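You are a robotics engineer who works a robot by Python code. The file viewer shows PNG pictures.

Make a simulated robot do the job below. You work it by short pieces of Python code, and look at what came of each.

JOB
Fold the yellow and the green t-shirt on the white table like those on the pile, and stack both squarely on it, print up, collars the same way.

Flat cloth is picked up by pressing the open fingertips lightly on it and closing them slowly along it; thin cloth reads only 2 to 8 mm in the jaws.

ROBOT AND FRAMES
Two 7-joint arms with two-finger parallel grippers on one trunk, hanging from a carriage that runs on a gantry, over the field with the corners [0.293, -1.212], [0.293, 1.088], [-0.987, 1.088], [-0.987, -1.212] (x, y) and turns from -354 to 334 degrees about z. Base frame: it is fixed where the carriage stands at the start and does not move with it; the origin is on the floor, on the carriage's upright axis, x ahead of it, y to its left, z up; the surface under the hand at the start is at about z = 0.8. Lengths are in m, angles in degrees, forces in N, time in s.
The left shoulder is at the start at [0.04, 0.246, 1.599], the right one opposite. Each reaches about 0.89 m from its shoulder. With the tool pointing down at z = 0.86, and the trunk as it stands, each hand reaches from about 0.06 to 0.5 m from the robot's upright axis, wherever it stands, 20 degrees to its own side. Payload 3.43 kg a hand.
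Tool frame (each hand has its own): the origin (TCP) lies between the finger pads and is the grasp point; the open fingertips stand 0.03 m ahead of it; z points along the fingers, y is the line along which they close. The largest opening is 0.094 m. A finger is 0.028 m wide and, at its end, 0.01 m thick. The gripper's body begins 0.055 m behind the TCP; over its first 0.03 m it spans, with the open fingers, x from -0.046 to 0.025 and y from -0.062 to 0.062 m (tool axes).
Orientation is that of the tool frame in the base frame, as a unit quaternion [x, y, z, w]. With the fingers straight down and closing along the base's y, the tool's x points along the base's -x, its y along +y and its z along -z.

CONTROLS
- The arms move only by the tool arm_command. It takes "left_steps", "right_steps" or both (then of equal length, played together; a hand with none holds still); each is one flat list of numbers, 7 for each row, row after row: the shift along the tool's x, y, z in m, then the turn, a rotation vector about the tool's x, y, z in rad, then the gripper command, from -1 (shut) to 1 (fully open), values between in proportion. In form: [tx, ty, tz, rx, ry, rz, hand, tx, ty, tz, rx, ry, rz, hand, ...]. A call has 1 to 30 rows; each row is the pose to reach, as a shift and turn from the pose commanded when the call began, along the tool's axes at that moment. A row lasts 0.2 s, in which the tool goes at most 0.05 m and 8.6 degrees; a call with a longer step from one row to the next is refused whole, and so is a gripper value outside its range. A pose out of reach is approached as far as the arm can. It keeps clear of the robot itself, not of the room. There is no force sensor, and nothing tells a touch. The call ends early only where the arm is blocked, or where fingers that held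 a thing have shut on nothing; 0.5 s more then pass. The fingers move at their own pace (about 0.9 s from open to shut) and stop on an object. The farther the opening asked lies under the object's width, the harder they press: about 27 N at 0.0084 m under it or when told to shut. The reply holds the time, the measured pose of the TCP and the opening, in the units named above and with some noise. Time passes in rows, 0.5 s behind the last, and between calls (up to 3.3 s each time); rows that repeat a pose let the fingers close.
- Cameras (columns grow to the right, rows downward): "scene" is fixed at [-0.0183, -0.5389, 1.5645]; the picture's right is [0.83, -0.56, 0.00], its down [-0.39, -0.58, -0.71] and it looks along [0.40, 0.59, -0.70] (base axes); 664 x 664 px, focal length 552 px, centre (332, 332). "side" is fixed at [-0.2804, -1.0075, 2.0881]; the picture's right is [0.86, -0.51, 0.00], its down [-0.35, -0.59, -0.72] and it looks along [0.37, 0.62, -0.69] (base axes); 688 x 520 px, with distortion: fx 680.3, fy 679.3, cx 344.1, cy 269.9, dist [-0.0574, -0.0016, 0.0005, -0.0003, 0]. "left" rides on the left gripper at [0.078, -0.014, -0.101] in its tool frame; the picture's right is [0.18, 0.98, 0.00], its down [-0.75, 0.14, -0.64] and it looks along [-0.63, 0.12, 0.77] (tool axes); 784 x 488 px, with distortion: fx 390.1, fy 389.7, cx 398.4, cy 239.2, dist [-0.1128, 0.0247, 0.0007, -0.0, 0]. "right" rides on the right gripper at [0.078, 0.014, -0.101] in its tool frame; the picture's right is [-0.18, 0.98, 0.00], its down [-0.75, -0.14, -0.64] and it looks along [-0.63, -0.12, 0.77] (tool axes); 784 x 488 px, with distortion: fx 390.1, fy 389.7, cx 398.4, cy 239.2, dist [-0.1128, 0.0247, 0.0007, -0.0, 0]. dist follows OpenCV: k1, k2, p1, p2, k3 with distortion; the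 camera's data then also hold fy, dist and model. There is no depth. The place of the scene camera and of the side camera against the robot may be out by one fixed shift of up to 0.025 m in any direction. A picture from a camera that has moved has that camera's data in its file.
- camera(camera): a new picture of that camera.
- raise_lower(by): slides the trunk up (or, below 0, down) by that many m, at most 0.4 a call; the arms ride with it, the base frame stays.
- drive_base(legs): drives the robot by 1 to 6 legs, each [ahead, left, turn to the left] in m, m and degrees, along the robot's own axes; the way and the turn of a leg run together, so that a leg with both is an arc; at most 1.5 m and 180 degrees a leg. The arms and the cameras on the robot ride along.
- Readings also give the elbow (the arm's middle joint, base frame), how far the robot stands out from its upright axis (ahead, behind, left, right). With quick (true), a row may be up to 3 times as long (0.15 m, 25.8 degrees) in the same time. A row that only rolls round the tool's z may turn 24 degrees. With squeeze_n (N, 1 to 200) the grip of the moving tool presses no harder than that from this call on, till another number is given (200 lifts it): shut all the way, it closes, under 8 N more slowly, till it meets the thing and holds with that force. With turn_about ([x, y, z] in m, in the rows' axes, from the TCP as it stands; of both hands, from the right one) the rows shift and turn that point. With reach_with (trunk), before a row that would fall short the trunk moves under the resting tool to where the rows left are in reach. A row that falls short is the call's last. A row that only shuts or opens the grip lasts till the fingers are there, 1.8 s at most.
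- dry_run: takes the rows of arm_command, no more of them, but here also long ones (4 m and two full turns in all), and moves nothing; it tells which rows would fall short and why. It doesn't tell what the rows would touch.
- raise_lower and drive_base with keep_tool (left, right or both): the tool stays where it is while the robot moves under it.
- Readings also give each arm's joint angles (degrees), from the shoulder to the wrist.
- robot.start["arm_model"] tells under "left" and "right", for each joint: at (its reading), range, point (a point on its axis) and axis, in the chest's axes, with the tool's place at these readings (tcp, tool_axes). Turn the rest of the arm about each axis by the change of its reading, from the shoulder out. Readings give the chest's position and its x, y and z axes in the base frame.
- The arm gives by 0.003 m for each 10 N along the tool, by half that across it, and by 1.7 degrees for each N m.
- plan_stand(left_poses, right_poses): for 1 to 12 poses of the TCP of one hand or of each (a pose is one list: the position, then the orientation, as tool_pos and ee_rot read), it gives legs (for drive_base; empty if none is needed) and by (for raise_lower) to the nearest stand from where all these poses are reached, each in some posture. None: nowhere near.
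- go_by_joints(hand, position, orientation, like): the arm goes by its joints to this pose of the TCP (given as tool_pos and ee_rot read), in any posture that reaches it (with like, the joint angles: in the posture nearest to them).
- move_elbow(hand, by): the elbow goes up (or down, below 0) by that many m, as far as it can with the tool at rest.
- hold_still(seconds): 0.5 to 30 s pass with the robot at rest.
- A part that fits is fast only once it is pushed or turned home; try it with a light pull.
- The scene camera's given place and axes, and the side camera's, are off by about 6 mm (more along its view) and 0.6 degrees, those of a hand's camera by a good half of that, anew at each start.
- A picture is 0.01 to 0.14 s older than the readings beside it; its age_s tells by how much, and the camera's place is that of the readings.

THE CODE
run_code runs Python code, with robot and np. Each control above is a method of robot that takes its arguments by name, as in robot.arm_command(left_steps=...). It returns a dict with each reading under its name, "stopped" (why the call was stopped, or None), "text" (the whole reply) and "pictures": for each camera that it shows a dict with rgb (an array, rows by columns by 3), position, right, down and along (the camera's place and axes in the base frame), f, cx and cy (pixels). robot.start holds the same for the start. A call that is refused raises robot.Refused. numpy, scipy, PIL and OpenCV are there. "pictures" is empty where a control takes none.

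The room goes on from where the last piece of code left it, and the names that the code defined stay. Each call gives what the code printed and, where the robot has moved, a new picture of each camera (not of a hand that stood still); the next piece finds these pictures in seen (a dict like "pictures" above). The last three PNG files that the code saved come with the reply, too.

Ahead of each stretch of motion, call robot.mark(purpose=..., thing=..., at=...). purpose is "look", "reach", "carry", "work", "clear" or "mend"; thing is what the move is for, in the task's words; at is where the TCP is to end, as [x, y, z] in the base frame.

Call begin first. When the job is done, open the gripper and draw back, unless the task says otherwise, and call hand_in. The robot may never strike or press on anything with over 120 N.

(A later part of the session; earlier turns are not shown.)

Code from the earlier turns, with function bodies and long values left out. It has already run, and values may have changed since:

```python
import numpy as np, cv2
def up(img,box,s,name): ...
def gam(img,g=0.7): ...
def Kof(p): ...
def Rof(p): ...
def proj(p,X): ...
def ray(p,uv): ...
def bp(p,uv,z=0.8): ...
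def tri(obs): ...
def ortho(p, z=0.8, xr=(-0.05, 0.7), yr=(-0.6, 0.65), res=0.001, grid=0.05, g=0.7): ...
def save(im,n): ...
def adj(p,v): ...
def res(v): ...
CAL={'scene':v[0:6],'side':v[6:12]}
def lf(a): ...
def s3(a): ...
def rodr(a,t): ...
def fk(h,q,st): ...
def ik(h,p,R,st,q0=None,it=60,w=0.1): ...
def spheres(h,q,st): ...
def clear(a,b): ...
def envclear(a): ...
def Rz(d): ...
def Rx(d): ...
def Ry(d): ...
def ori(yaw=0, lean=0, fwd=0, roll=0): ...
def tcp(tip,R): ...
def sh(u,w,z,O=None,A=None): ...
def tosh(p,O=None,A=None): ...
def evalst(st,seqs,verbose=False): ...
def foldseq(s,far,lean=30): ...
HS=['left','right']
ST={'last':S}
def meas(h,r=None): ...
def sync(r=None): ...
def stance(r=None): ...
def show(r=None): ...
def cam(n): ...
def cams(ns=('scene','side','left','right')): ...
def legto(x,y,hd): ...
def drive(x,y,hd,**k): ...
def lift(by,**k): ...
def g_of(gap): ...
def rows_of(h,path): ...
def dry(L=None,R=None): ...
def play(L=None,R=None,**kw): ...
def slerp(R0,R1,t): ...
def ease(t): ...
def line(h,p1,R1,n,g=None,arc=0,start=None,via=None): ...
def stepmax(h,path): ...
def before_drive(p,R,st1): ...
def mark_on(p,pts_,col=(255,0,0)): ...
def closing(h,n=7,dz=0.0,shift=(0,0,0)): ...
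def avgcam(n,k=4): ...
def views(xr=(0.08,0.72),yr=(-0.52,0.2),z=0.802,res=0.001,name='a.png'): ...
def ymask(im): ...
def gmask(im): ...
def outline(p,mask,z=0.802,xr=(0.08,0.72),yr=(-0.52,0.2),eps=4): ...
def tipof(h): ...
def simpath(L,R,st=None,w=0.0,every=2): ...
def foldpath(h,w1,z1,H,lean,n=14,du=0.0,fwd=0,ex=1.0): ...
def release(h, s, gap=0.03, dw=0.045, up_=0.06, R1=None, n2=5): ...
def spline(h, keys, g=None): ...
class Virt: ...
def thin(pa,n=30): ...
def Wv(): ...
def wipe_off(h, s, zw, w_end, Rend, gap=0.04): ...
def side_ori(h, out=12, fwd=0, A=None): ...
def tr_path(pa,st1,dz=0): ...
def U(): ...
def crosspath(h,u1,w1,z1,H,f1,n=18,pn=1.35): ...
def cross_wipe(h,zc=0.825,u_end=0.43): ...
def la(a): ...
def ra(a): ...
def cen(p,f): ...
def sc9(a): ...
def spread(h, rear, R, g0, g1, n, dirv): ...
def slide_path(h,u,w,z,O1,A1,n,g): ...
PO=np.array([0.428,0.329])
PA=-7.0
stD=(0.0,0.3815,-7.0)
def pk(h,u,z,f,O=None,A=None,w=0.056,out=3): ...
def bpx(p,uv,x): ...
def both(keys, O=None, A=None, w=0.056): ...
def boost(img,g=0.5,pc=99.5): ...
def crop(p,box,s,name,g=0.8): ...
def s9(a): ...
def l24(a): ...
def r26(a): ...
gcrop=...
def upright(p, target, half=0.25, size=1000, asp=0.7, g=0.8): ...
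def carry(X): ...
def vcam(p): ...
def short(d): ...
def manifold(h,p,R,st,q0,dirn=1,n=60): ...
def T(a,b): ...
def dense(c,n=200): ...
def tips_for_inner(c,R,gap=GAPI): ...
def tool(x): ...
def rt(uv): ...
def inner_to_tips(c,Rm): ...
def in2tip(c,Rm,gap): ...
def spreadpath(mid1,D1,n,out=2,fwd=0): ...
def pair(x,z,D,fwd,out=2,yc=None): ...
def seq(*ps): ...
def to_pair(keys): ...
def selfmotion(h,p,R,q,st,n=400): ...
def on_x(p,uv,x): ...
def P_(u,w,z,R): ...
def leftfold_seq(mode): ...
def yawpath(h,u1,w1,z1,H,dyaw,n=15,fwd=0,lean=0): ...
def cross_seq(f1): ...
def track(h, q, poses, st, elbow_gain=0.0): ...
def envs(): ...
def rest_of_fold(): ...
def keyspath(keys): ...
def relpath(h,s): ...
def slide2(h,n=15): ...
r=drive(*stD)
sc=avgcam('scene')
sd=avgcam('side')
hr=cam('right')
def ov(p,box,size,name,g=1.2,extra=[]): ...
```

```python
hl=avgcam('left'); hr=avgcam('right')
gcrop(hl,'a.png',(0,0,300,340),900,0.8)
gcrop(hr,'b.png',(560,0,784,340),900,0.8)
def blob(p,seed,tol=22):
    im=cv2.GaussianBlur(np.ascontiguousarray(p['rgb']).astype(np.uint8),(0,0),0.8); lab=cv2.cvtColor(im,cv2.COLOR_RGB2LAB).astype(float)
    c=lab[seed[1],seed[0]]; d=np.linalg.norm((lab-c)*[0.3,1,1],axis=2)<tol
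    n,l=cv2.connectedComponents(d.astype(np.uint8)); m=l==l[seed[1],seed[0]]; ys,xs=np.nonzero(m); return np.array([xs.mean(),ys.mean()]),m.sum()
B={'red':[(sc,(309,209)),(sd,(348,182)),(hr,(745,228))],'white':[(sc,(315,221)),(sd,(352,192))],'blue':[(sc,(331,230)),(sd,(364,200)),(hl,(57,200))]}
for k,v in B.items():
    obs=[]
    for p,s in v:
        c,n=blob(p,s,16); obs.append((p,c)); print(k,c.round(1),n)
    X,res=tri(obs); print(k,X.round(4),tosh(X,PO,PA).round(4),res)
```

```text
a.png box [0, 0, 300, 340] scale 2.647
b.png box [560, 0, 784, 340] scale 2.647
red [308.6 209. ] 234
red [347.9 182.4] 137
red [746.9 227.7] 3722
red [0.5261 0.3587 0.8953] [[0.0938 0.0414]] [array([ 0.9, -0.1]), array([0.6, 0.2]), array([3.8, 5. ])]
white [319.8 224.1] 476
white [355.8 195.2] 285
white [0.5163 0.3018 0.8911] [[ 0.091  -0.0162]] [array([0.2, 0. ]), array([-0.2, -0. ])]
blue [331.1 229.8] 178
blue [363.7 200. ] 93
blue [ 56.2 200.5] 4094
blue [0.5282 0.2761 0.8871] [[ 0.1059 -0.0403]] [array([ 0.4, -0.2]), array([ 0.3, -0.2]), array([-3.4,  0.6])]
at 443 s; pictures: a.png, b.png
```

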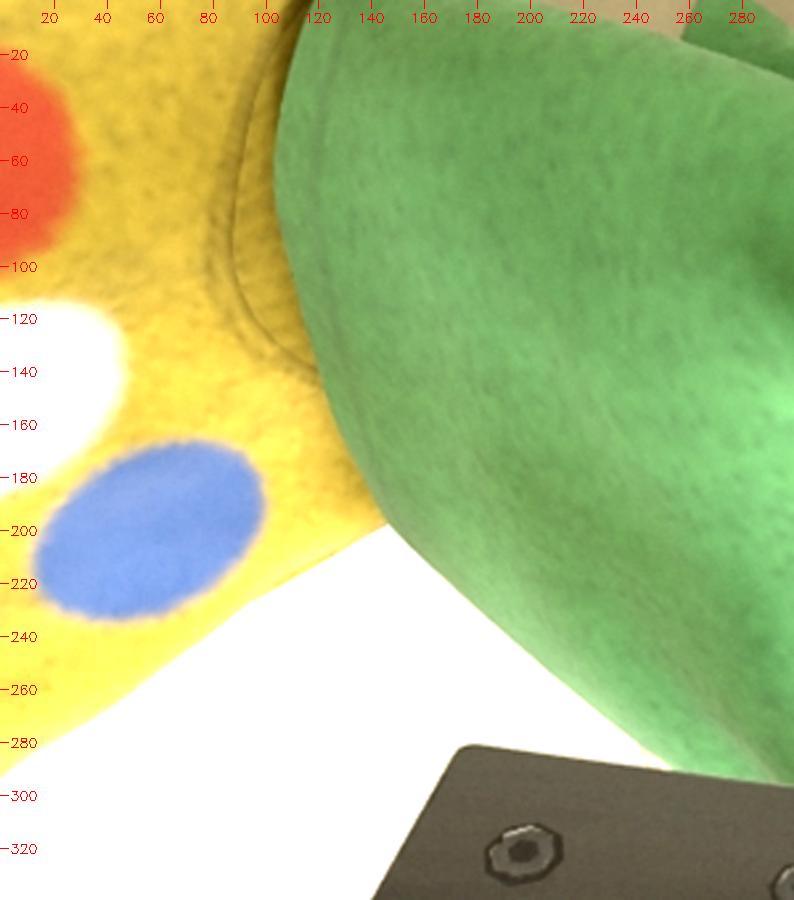

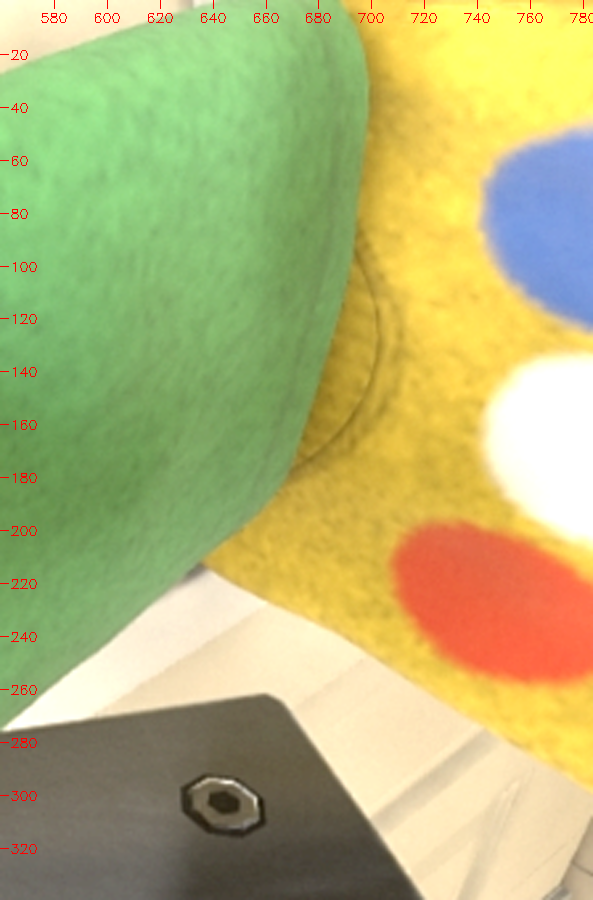

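```python
ims=[]
for p in (sc,sd,hl,hr):
    im=ortho(p,0.888,(0.38,0.68),(0.17,0.47),0.0006)
    ims.append(im)
save(np.vstack([np.hstack(ims[:2]),np.hstack(ims[2:])]),'a.png')
```

```text
at 443 s; pictures: a.png
```

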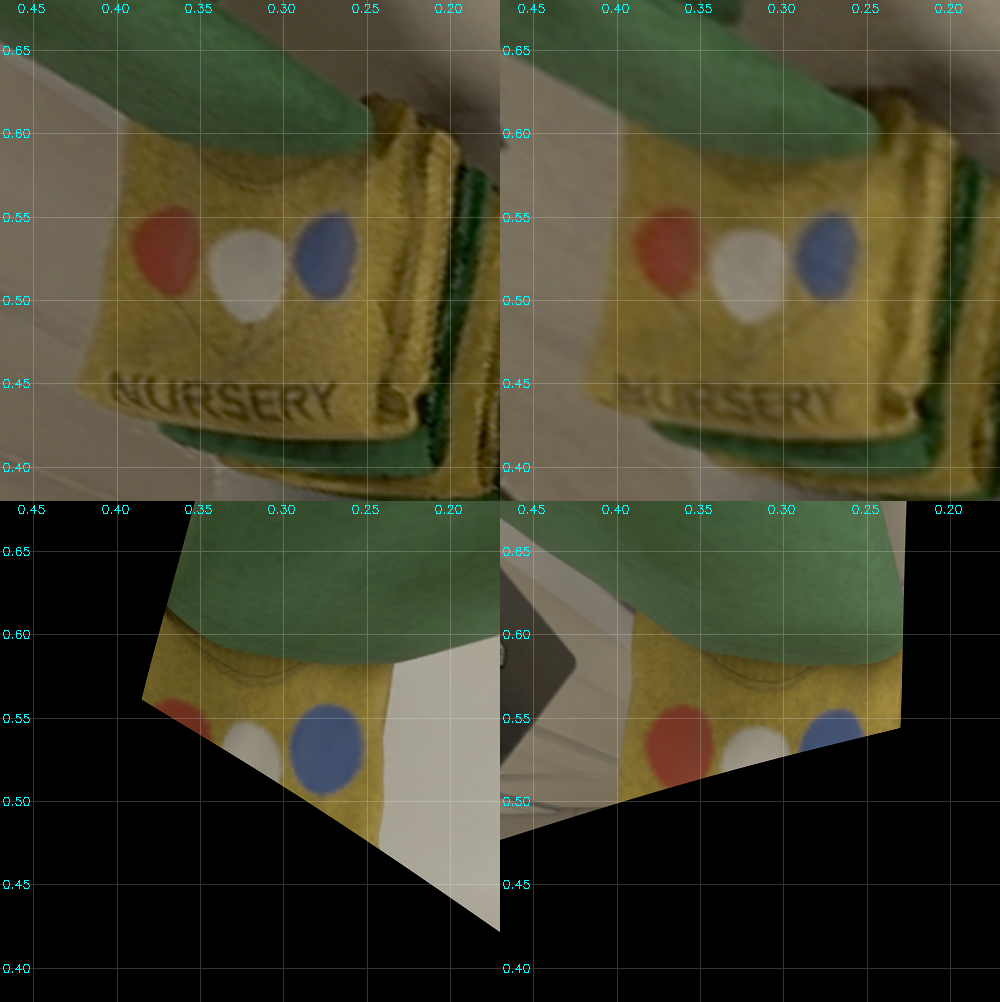

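```python
for nm,obs in (('right hem',[(sc,(369,224.)),(sd,(392.5,197.)),(hl,(147,198.))]),('left hem',[(sc,(334,201.)),(sd,(367.5,176.)),(hr,(660,191.))]),
               ('right collar',[(sc,(388,188.)),(sd,(406.5,172.)),(hr,(545,24.))])):
    X,res=tri([(p,np.array(u)) for p,u in obs]); print(nm,X.round(4),tosh(X,PO,PA).round(4),res)
for h in HS: print(h,tipof(h).round(4))
print(hl['position'],hr['position'])
```

```text
right hem [0.5905 0.2346 0.8967] [[ 0.1728 -0.0739]] [array([-1.6,  1.6]), array([-1.8,  1. ]), array([14.2, -2.3])]
left hem [0.5887 0.3545 0.8969] [[0.1564 0.0449]] [array([ 0.5, -0.6]), array([0.1, 0.3]), array([1.5, 1.2])]
right collar [0.6295 0.2256 0.973 ] [[ 0.2126 -0.0781]] [array([-0.8,  1.4]), array([-0.8,  1.3]), array([-13.1,   3.8])]
left [0.5829 0.3582 1.0944]
right [0.5666 0.2478 1.0957]
[0.4765 0.4606 1.1373] [0.4356 0.1829 1.138 ]
at 443 s; pictures: none, as the robot has not moved
```

```python
p0=robot.start['pictures']['scene']; p0=adj(p0,CAL['scene']) if 'scene' in CAL else p0
save(ortho(p0,0.803,(0.05,0.72),(-0.6,0.55),0.001),'a.png')
save(ortho(p0,0.857,(0.38,0.68),(0.17,0.47),0.0005),'b.png')
```

```text
at 443 s; pictures: a.png, b.png
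```

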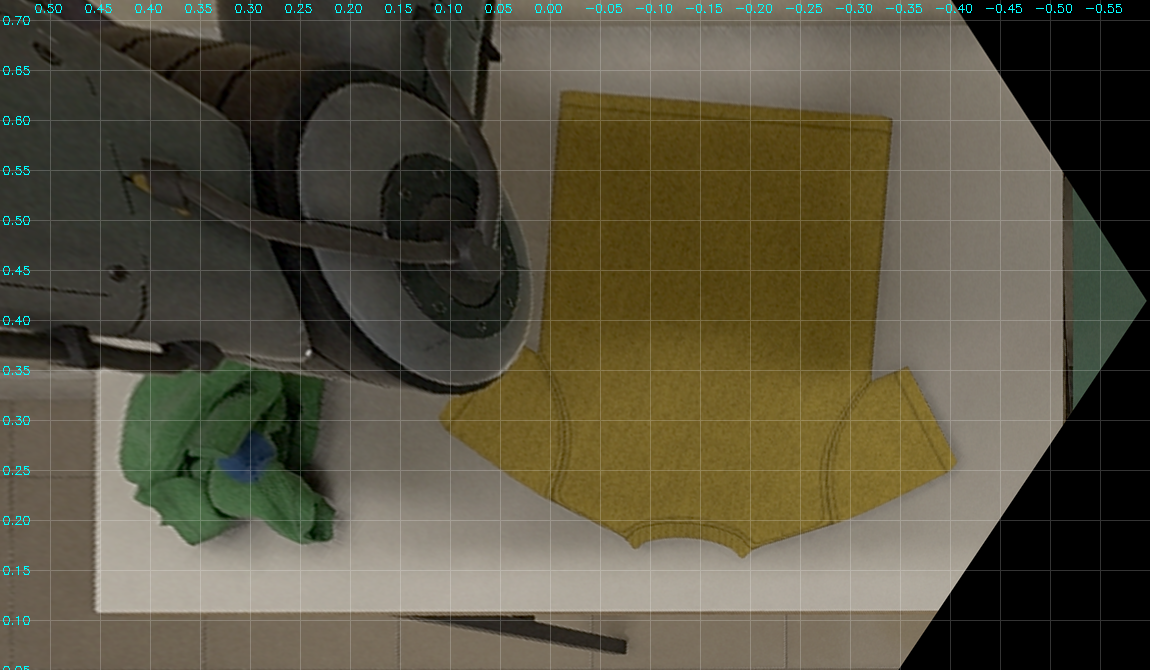

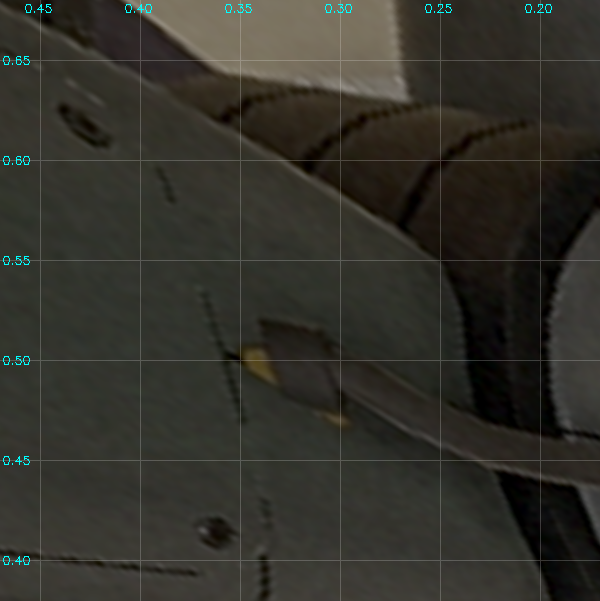

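```python
L,R=both([(3,0.183,1.088,64,None),(2,0.185,1.06,64,None),(2,0.169,1.026,62,None),(2,0.13,0.988,59,None),(2,0.09,0.949,56,None),(2,0.058,0.921,53,None),(3,0.034,0.905,52,None)],PO,PA)
print(stepmax('left',L),stepmax('right',R))
print(dry(L,R)[:300])
st=stance()
for h,pa in (('left',L),('right',R)):
    q=np.radians(ST['last'][h+'_joint angles'])
    for i,(p,Rm,g) in enumerate(pa):
        q=track(h,q,[(p,Rm)],st)
        if i%3==0: 
            sp=spheres(h,q,st); print(h,i,np.degrees(q).round(),sp[5,:3].round(3),round(envclear(sp),3))
```

```text
(np.float64(0.028), np.float64(1.5)) (np.float64(0.028), np.float64(1.5))
every row is in reach
left 0 [ 22.  18. -58. 102.  43. -53. -73.] [0.214 0.683 1.143] 0.115
left 3 [ 22.  17. -56.  97.  39. -50. -70.] [0.216 0.676 1.143] 0.096
left 6 [ 19.  16. -57.  93.  38. -46. -67.] [0.2   0.677 1.135] 0.111
left 9 [ 13.  18. -61.  94.  42. -45. -67.] [0.165 0.688 1.125] 0.168
left 12 [  8.  19. -63.  94.  44. -44. -66.] [0.137 0.696 1.119] 0.187
left 15 [  6.  19. -65.  94.  46. -42. -66.] [0.125 0.699 1.118] 0.192
right 0 [ 16.  13. -51. 103.  46. -50. -83.] [0.115 0.064 1.127] 0.116
right 3 [ 17.  12. -49.  98.  39. -47. -78.] [0.121 0.069 1.128] 0.111
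right 6 [ 14.  12. -50.  94.  38. -43. -75.] [0.104 0.071 1.122] 0.125
right 9 [  7.  14. -52.  95.  41. -41. -74.] [0.064 0.068 1.114] 0.182
right 12 [  2.  15. -54.  95.  42. -40. -73.] [0.034 0.067 1.111] 0.231
right 15 [ -0.  15. -56.  95.  44. -39. -73.] [0.019 0.066 1.11 ] 0.254
at 443 s; pictures: scene, side
```

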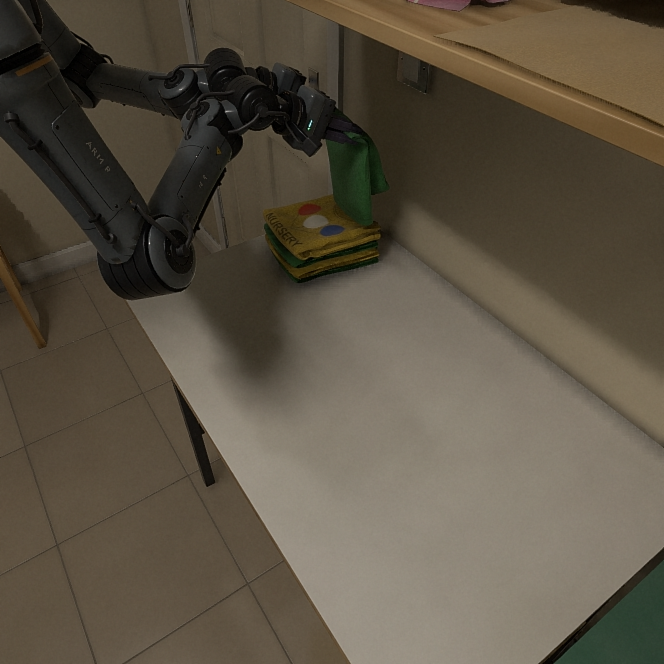

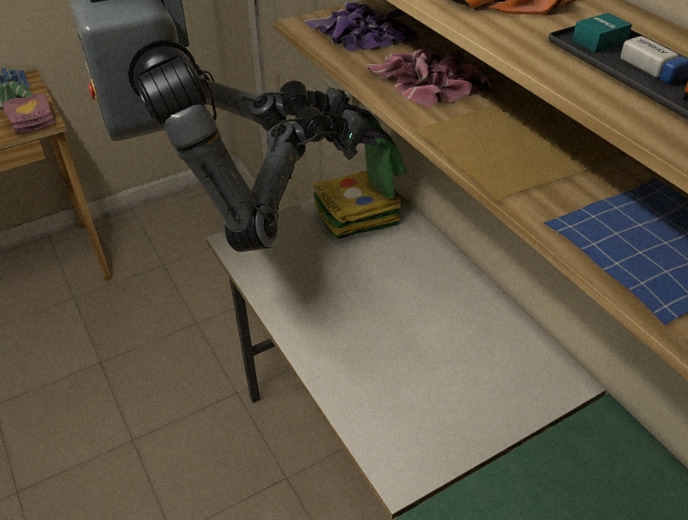

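```python
L,R=both([(3,0.190,1.09,64,None),(2,0.186,1.062,64,None),(2,0.165,1.027,62,None),(2,0.13,0.988,59,None),(2,0.09,0.949,56,None),(2,0.058,0.921,53,None),(3,0.034,0.905,52,None)],PO,PA)
DL,DR=L,R
robot.mark(purpose='carry',thing='green t-shirt',at=list(map(float,L[-1][0].round(3))))
ok=play(L[:9],R[:9]); show(); print(envs())
sc=cam('scene'); gcrop(sc,'a.png',(245,130,405,295),900,0.8)
```

```text
>> ["left joints allow a turn about the tool's z of: [260.0, -110.0]", "right joints allow a turn about the tool's z of: [90.0, -260.0]"]
t 445.1 stopped None stance [ 0.     0.382 -6.592  1.444]
  left tcp [0.5383 0.3739 1.0035] err mm [-0.3  0.5  0.1] z [ 0.85 -0.15 -0.51] gap 0.0095 q [14.8, 17.4, -59.7, 94.3, 41.4, -45.0, -67.4] elb [0.176, 0.685, 1.128]
  right tcp [0.5249 0.2597 1.0036] err mm [0.4 0.6 0.2] z [ 0.86 -0.05 -0.51] gap 0.0088 q [9.3, 13.4, -51.6, 95.0, 40.1, -42.0, -74.6] elb [0.078, 0.07, 1.116]
[0.149, 0.162]
a.png box [245, 130, 405, 295] scale 5.455
at 445 s; pictures: scene, right, left, side, a.png
```

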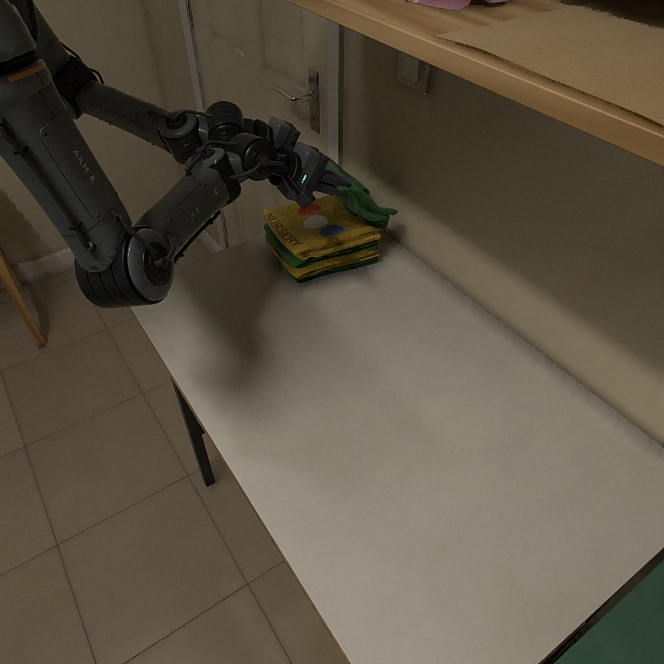

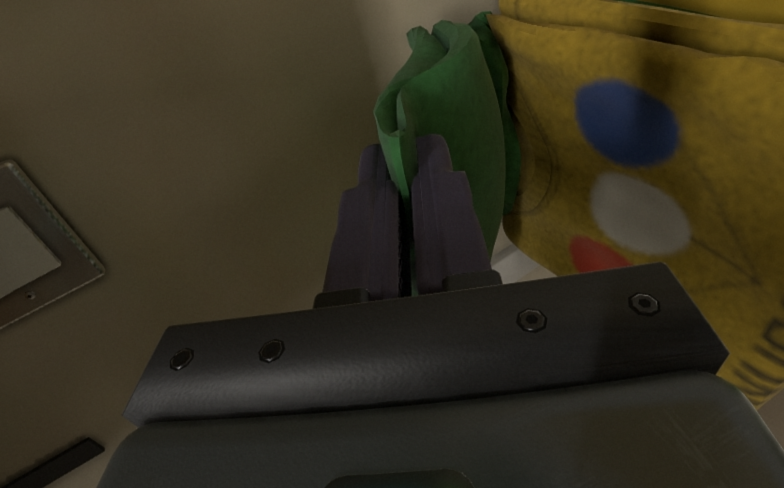

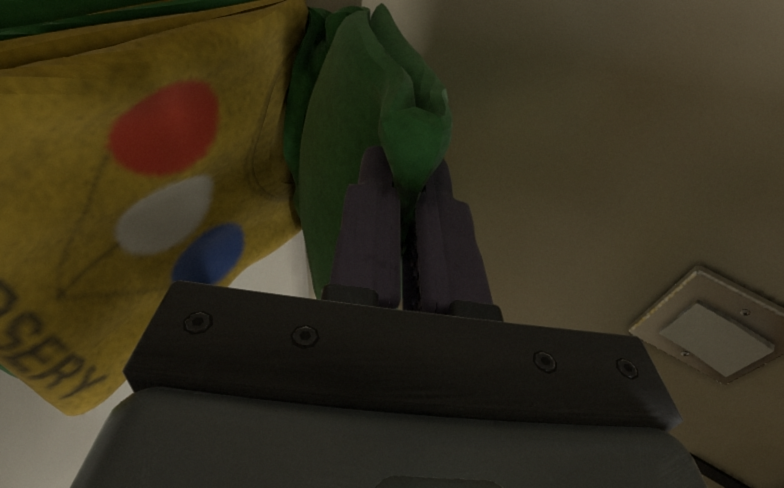

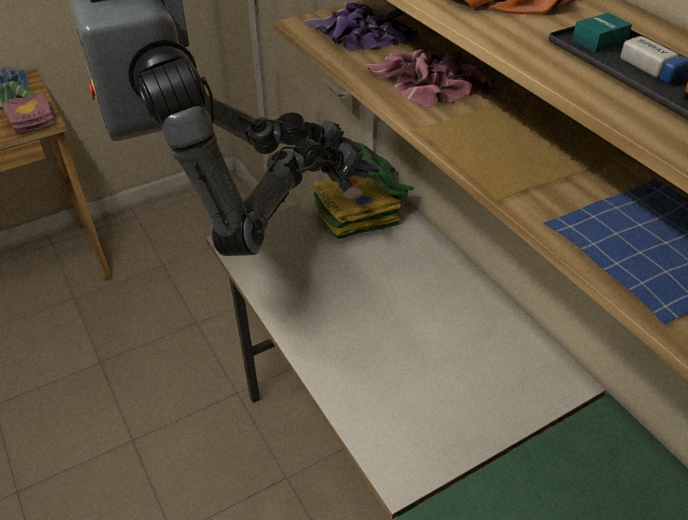

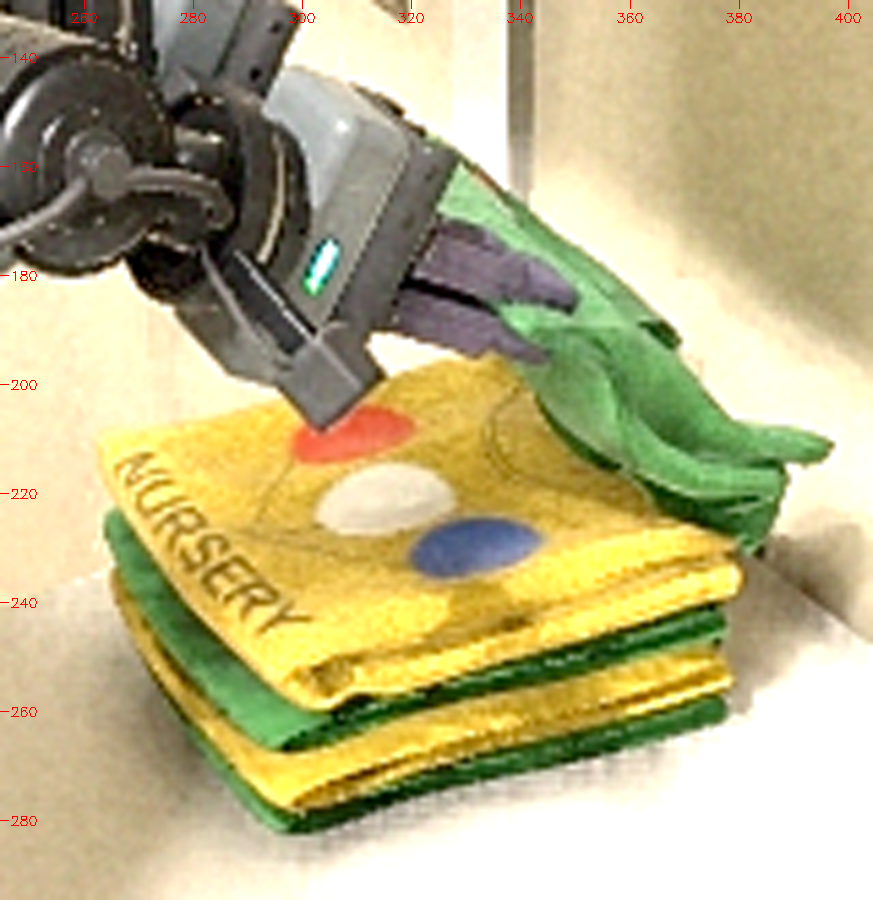

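```python
sc=avgcam('scene'); sd=avgcam('side'); hl=avgcam('left'); hr=avgcam('right')
gcrop(hl,'a.png',(210,0,470,300),1000,0.6)
gcrop(hr,'b.png',(350,0,610,300),1000,0.6)
gcrop(sc,'c.png',(325,170,410,255),1000,0.6)
```

```text
a.png box [210, 0, 470, 300] scale 3.333
b.png box [350, 0, 610, 300] scale 3.333
c.png box [325, 170, 410, 255] scale 11.765
at 446 s; pictures: a.png, b.png, c.png
```

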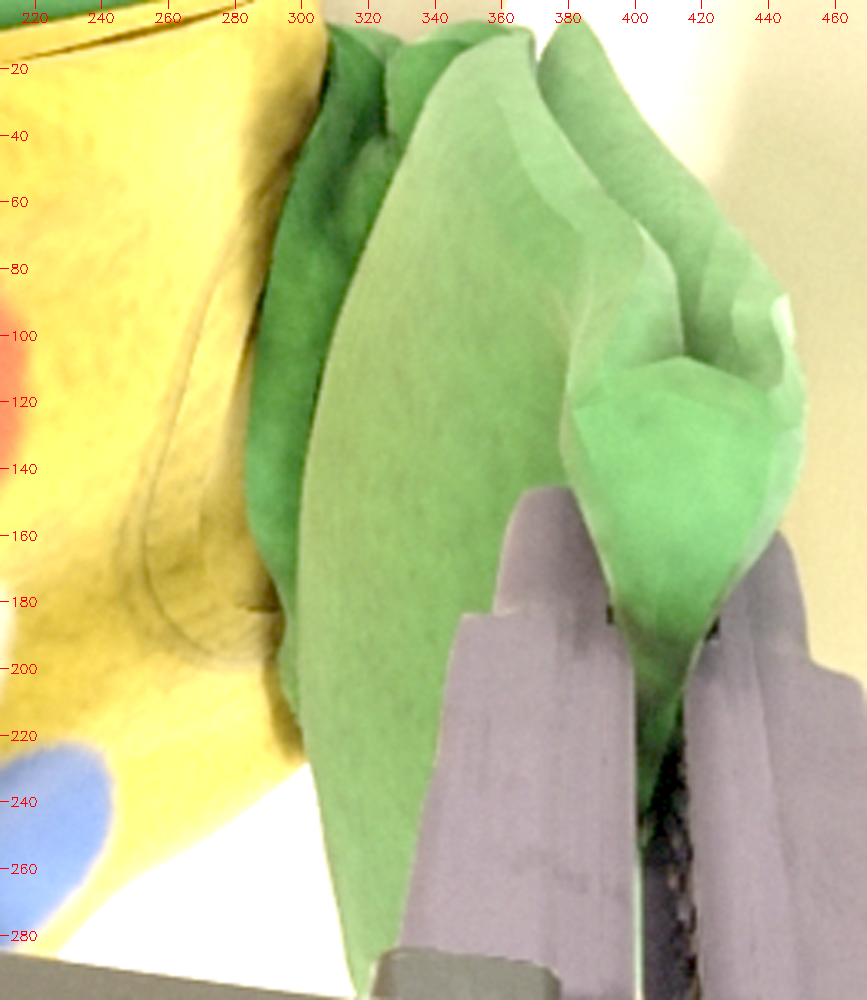

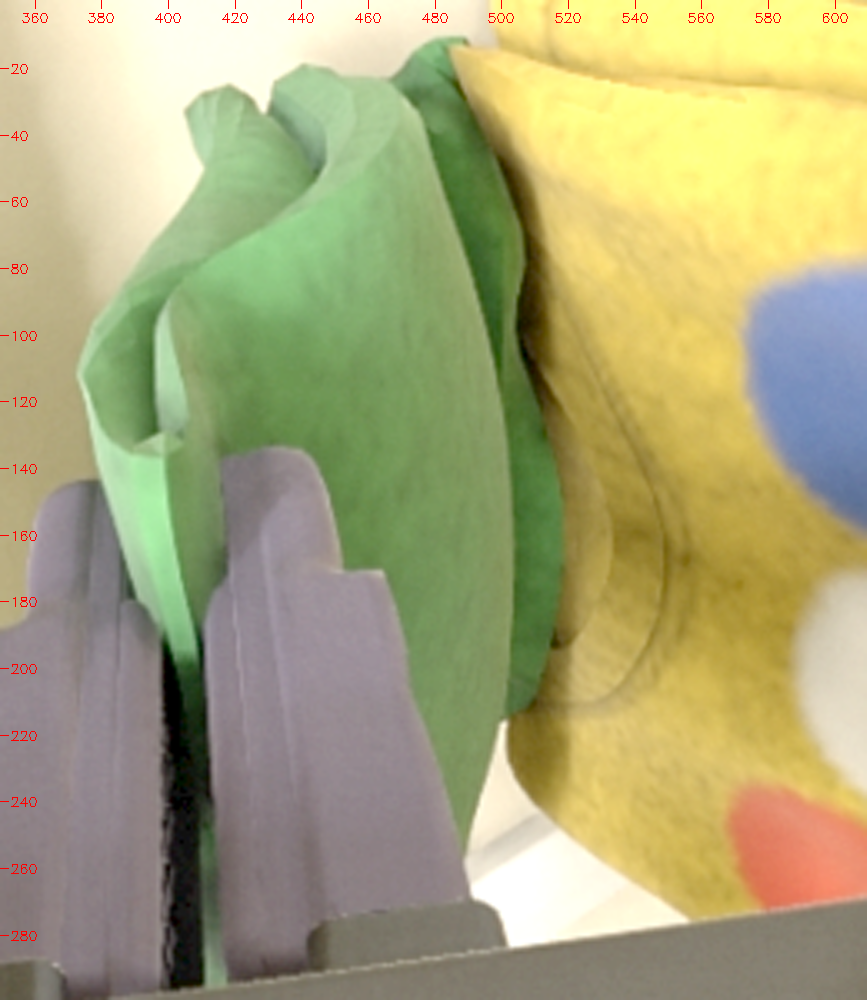

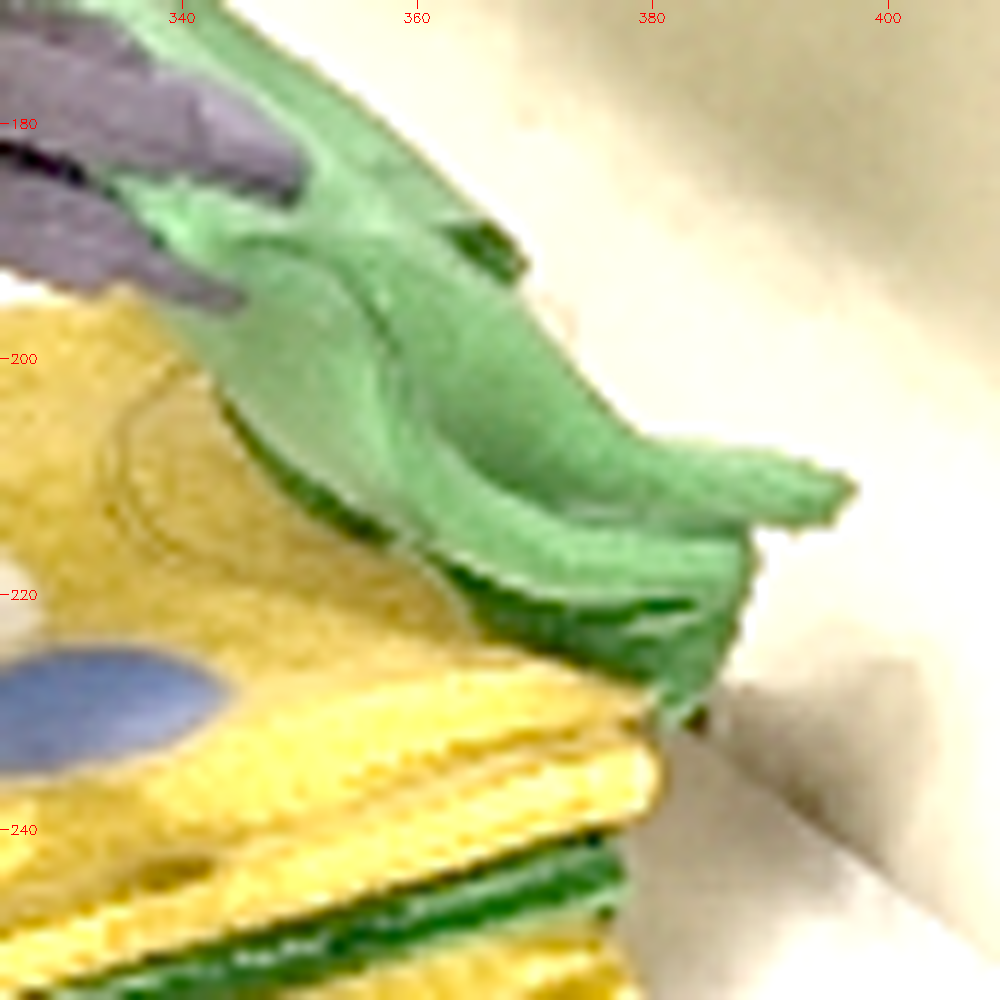

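```python
def T(nm,obs):
    X,res=tri([(p,np.array(u,float)) for p,u in obs]); print(nm,X.round(4),tosh(X,PO,PA).round(4),res)
T('hem right corner',[(sc,(382,230)),(hr,(487,11))])
T('S turn right',[(sc,(388,216)),(hr,(441,19))])
T('collar half right corner',[(sc,(396,211)),(hr,(418,26))])
T('yellow top right corner',[(sc,(379.5,229)),(hr,(485,13))])
for nm,p,uvs in (('r',hr,[(490,25),(505,70),(510,110),(518,160),(510,210),(502,225),(548,160)]),('l',hl,[(308,10),(298,50),(284,140),(292,180),(299,215),(302,228),(253,160)])):
    for uv in uvs:
        X=bp(p,np.array(uv,float),0.878); print(nm,uv,np.round(tosh(np.array(X).reshape(-1)[:3],PO,PA),3))
gcrop(sd,'a.png',(340,140,430,230),1000,0.6)
```

```text
hem right corner [0.622  0.2249 0.8776] [[ 0.2053 -0.0797]] [array([-0.3,  0.7]), array([-2.7,  1.1])]
S turn right [0.6338 0.2234 0.9053] [[ 0.2171 -0.0797]] [array([-0.7,  2.1]), array([-7. ,  3.9])]
collar half right corner [0.6583 0.227  0.9066] [[ 0.241  -0.0732]] [array([-0.5,  2.2]), array([-6.2,  4.1])]
yellow top right corner [0.6149 0.2242 0.8841] [[ 0.1983 -0.0812]] [array([-0.2,  0.3]), array([-1.3,  0.6])]
r (490, 25) [[ 0.2   -0.073]]
r (505, 70) [[ 0.189 -0.049]]
r (510, 110) [[ 0.185 -0.024]]
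r (518, 160) [[0.178 0.01 ]]
r (510, 210) [[0.185 0.058]]
r (502, 225) [[0.194 0.08 ]]
r (548, 160) [[ 0.152 -0.001]]
l (308, 10) [[0.201 0.084]]
l (298, 50) [[0.194 0.062]]
l (284, 140) [[0.183 0.006]]
l (292, 180) [[ 0.191 -0.03 ]]
l (299, 215) [[ 0.199 -0.069]]
l (302, 228) [[ 0.203 -0.086]]
l (253, 160) [[0.156 0.002]]
a.png box [340, 140, 430, 230] scale 11.111
at 446 s; pictures: a.png
```

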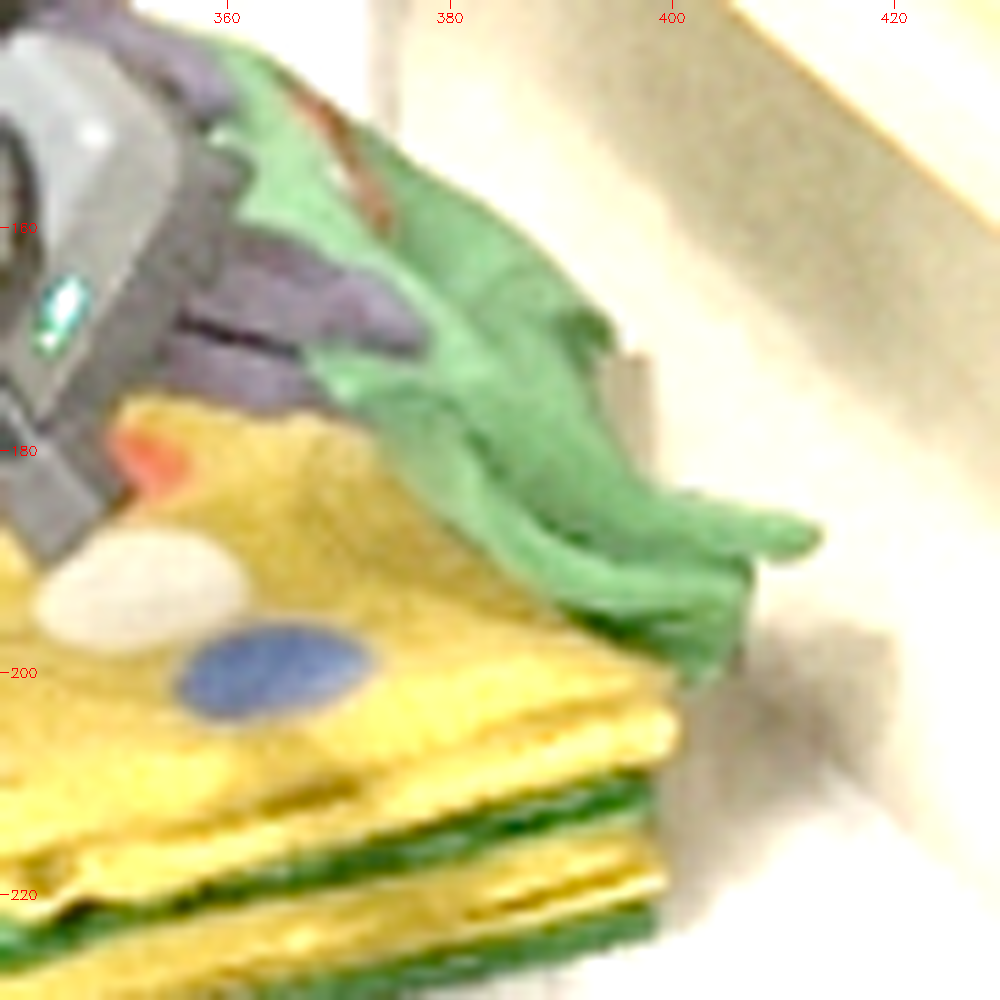

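```python
L,R=both([(5,0.082,1.006,56,None)],PO,PA)
robot.mark(purpose='carry',thing='green t-shirt',at=list(map(float,L[-1][0].round(3))))
ok=play(L,R); show(); print(envs())
sc=avgcam('scene'); sd=avgcam('side'); hl=avgcam('left'); hr=avgcam('right')
gcrop(hl,'a.png',(210,0,470,300),800,0.6)
gcrop(hr,'b.png',(350,0,610,300),800,0.6)
gcrop(sc,'c.png',(300,150,410,260),1000,0.6)
```

```text
>> ["left joints allow a turn about the tool's z of: [280.0, -130.0]", "right joints allow a turn about the tool's z of: [100.0, -290.0]"]
t 447.3 stopped None stance [ 0.     0.382 -6.592  1.444]
  left tcp [0.492  0.3795 1.0225] err mm [ 0.2  0.3 -0.3] z [ 0.82 -0.15 -0.56] gap 0.0095 q [12.0, 19.6, -62.8, 104.2, 50.1, -51.1, -74.8] elb [0.16, 0.699, 1.126]
  right tcp [0.4783 0.2653 1.023 ] err mm [0.6 0.4 0.2] z [ 0.83 -0.05 -0.56] gap 0.0088 q [5.7, 15.5, -54.5, 105.0, 48.3, -48.0, -81.9] elb [0.055, 0.061, 1.114]
[0.178, 0.18]
a.png box [210, 0, 470, 300] scale 2.667
b.png box [350, 0, 610, 300] scale 2.667
c.png box [300, 150, 410, 260] scale 9.091
at 448 s; pictures: scene, right, left, side, a.png, b.png, c.png
```

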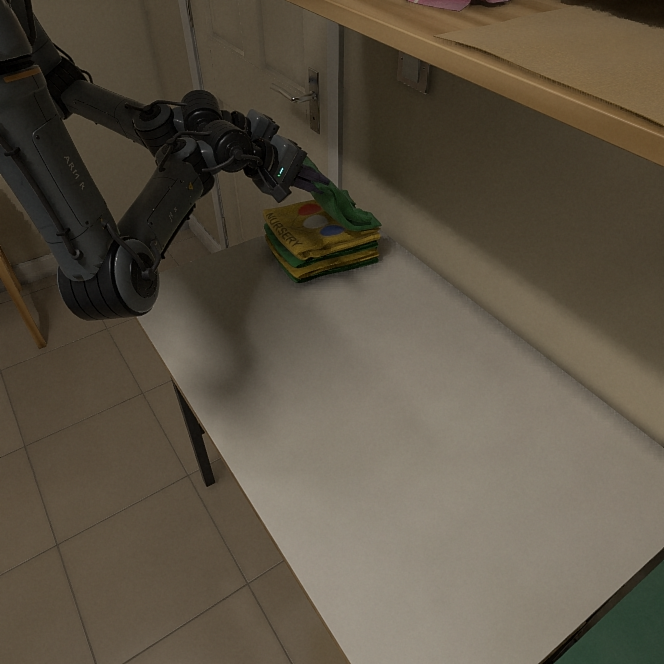

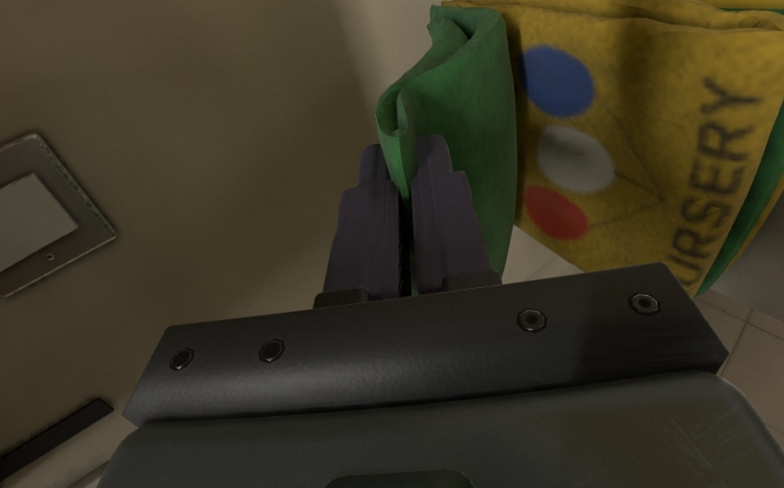

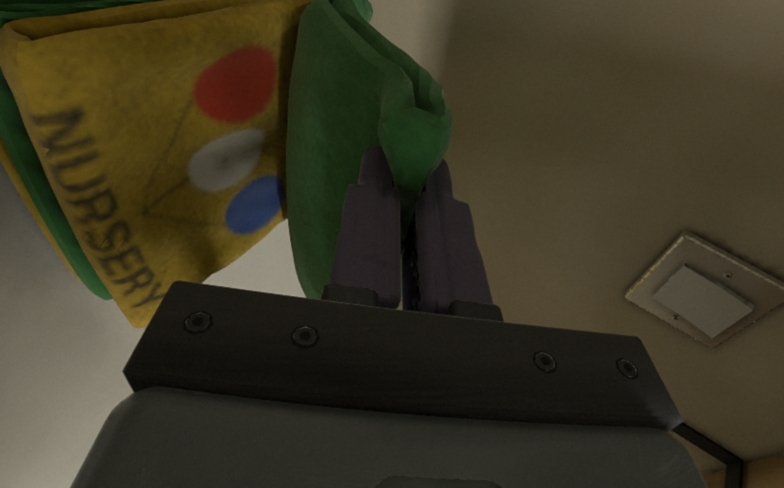

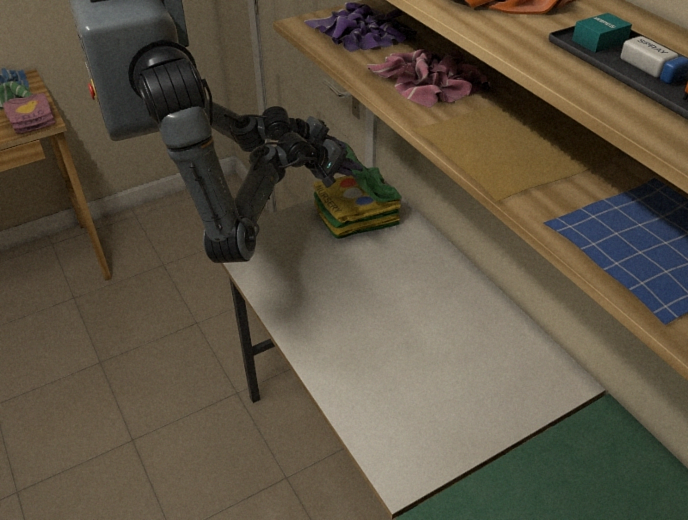

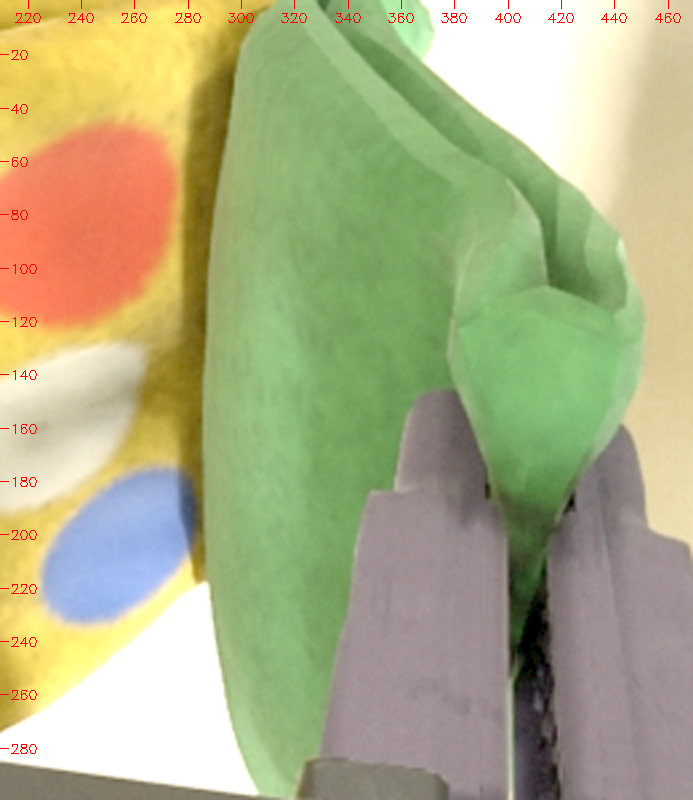

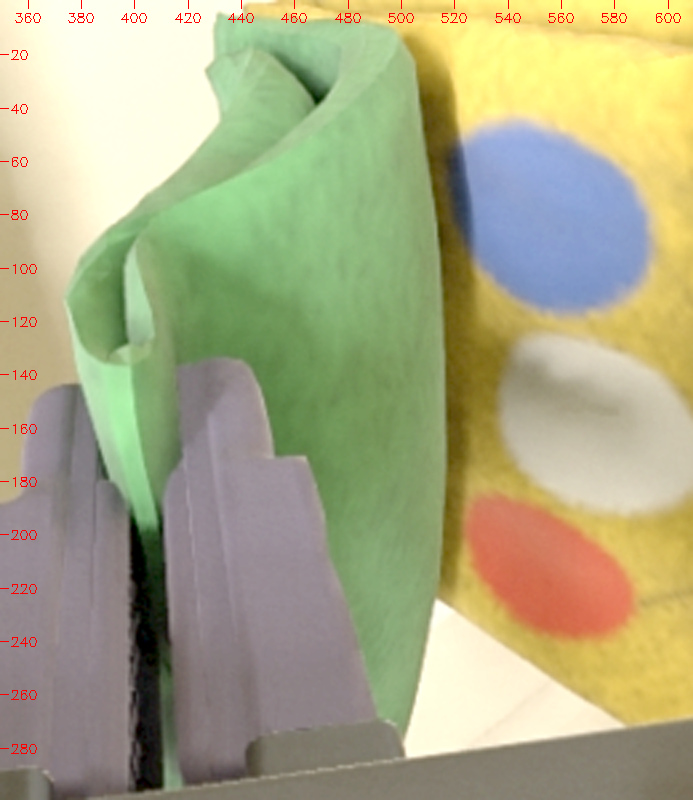

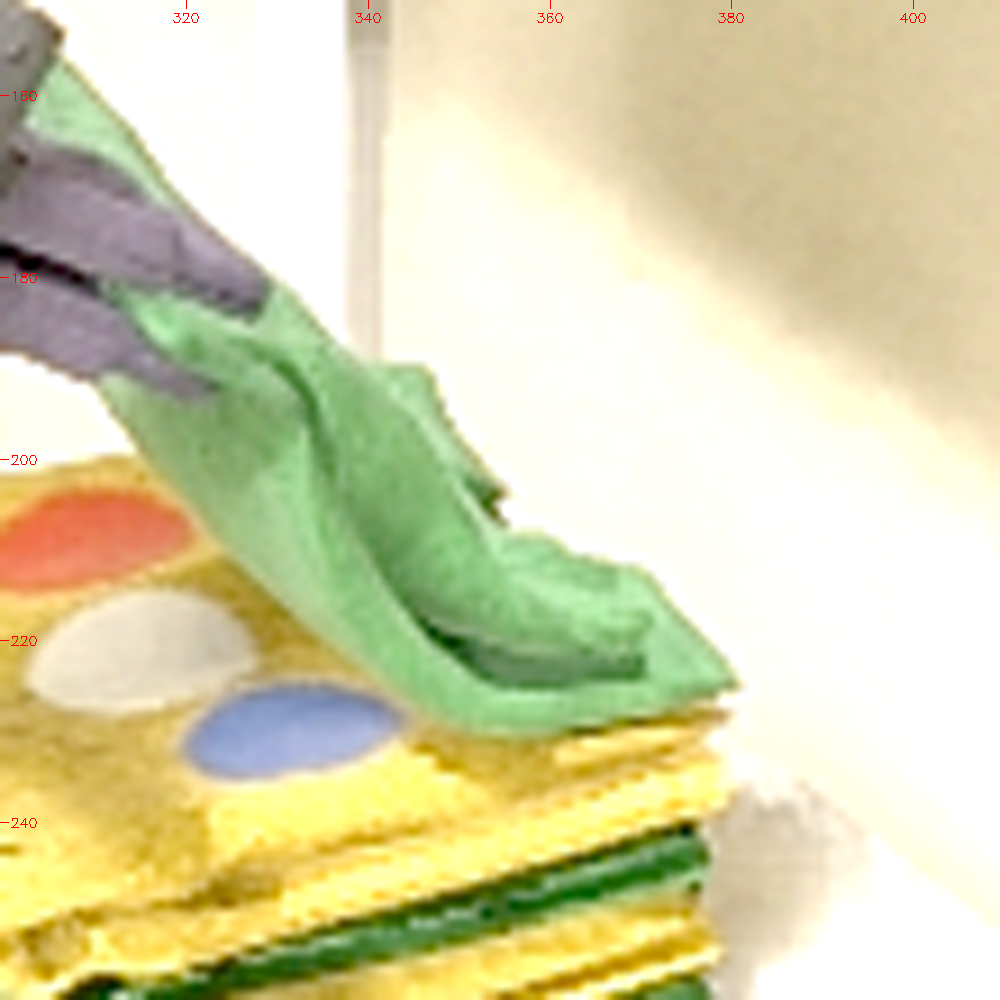

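```python
L,R=both([(2,0.067,0.970,55,None),(2,0.047,0.934,53,None),(4,0.027,0.906,52,None)],PO,PA)
robot.mark(purpose='carry',thing='green t-shirt',at=list(map(float,L[-1][0].round(3))))
ok=play(L,R); show(); print(envs())
sc=avgcam('scene'); sd=avgcam('side'); hl=avgcam('left'); hr=avgcam('right')
gcrop(sc,'a.png',(245,160,405,295),1000,0.7)
gcrop(sd,'b.png',(300,145,420,250),1000,0.7)
```

```text
>> ["left joints allow a turn about the tool's z of: [270.0, -140.0]", "right joints allow a turn about the tool's z of: [120.0, -270.0]"]
t 449.9 stopped None stance [ 0.     0.382 -6.592  1.444]
  left tcp [0.4391 0.3863 0.9242] err mm [ 0.7  0.6 -0.2] z [ 0.77 -0.15 -0.61] gap 0.0095 q [5.2, 19.3, -64.9, 95.0, 46.9, -42.1, -66.7] elb [0.121, 0.701, 1.118]
  right tcp [0.4241 0.2722 0.9245] err mm [-0.3  0.8  0.1] z [ 0.79 -0.04 -0.61] gap 0.0088 q [-0.9, 15.8, -56.7, 95.8, 45.1, -38.6, -73.6] elb [0.016, 0.064, 1.111]
[0.194, 0.258]
a.png box [245, 160, 405, 295] scale 6.25
b.png box [300, 145, 420, 250] scale 8.333
at 450 s; pictures: scene, right, left, side, a.png, b.png
```

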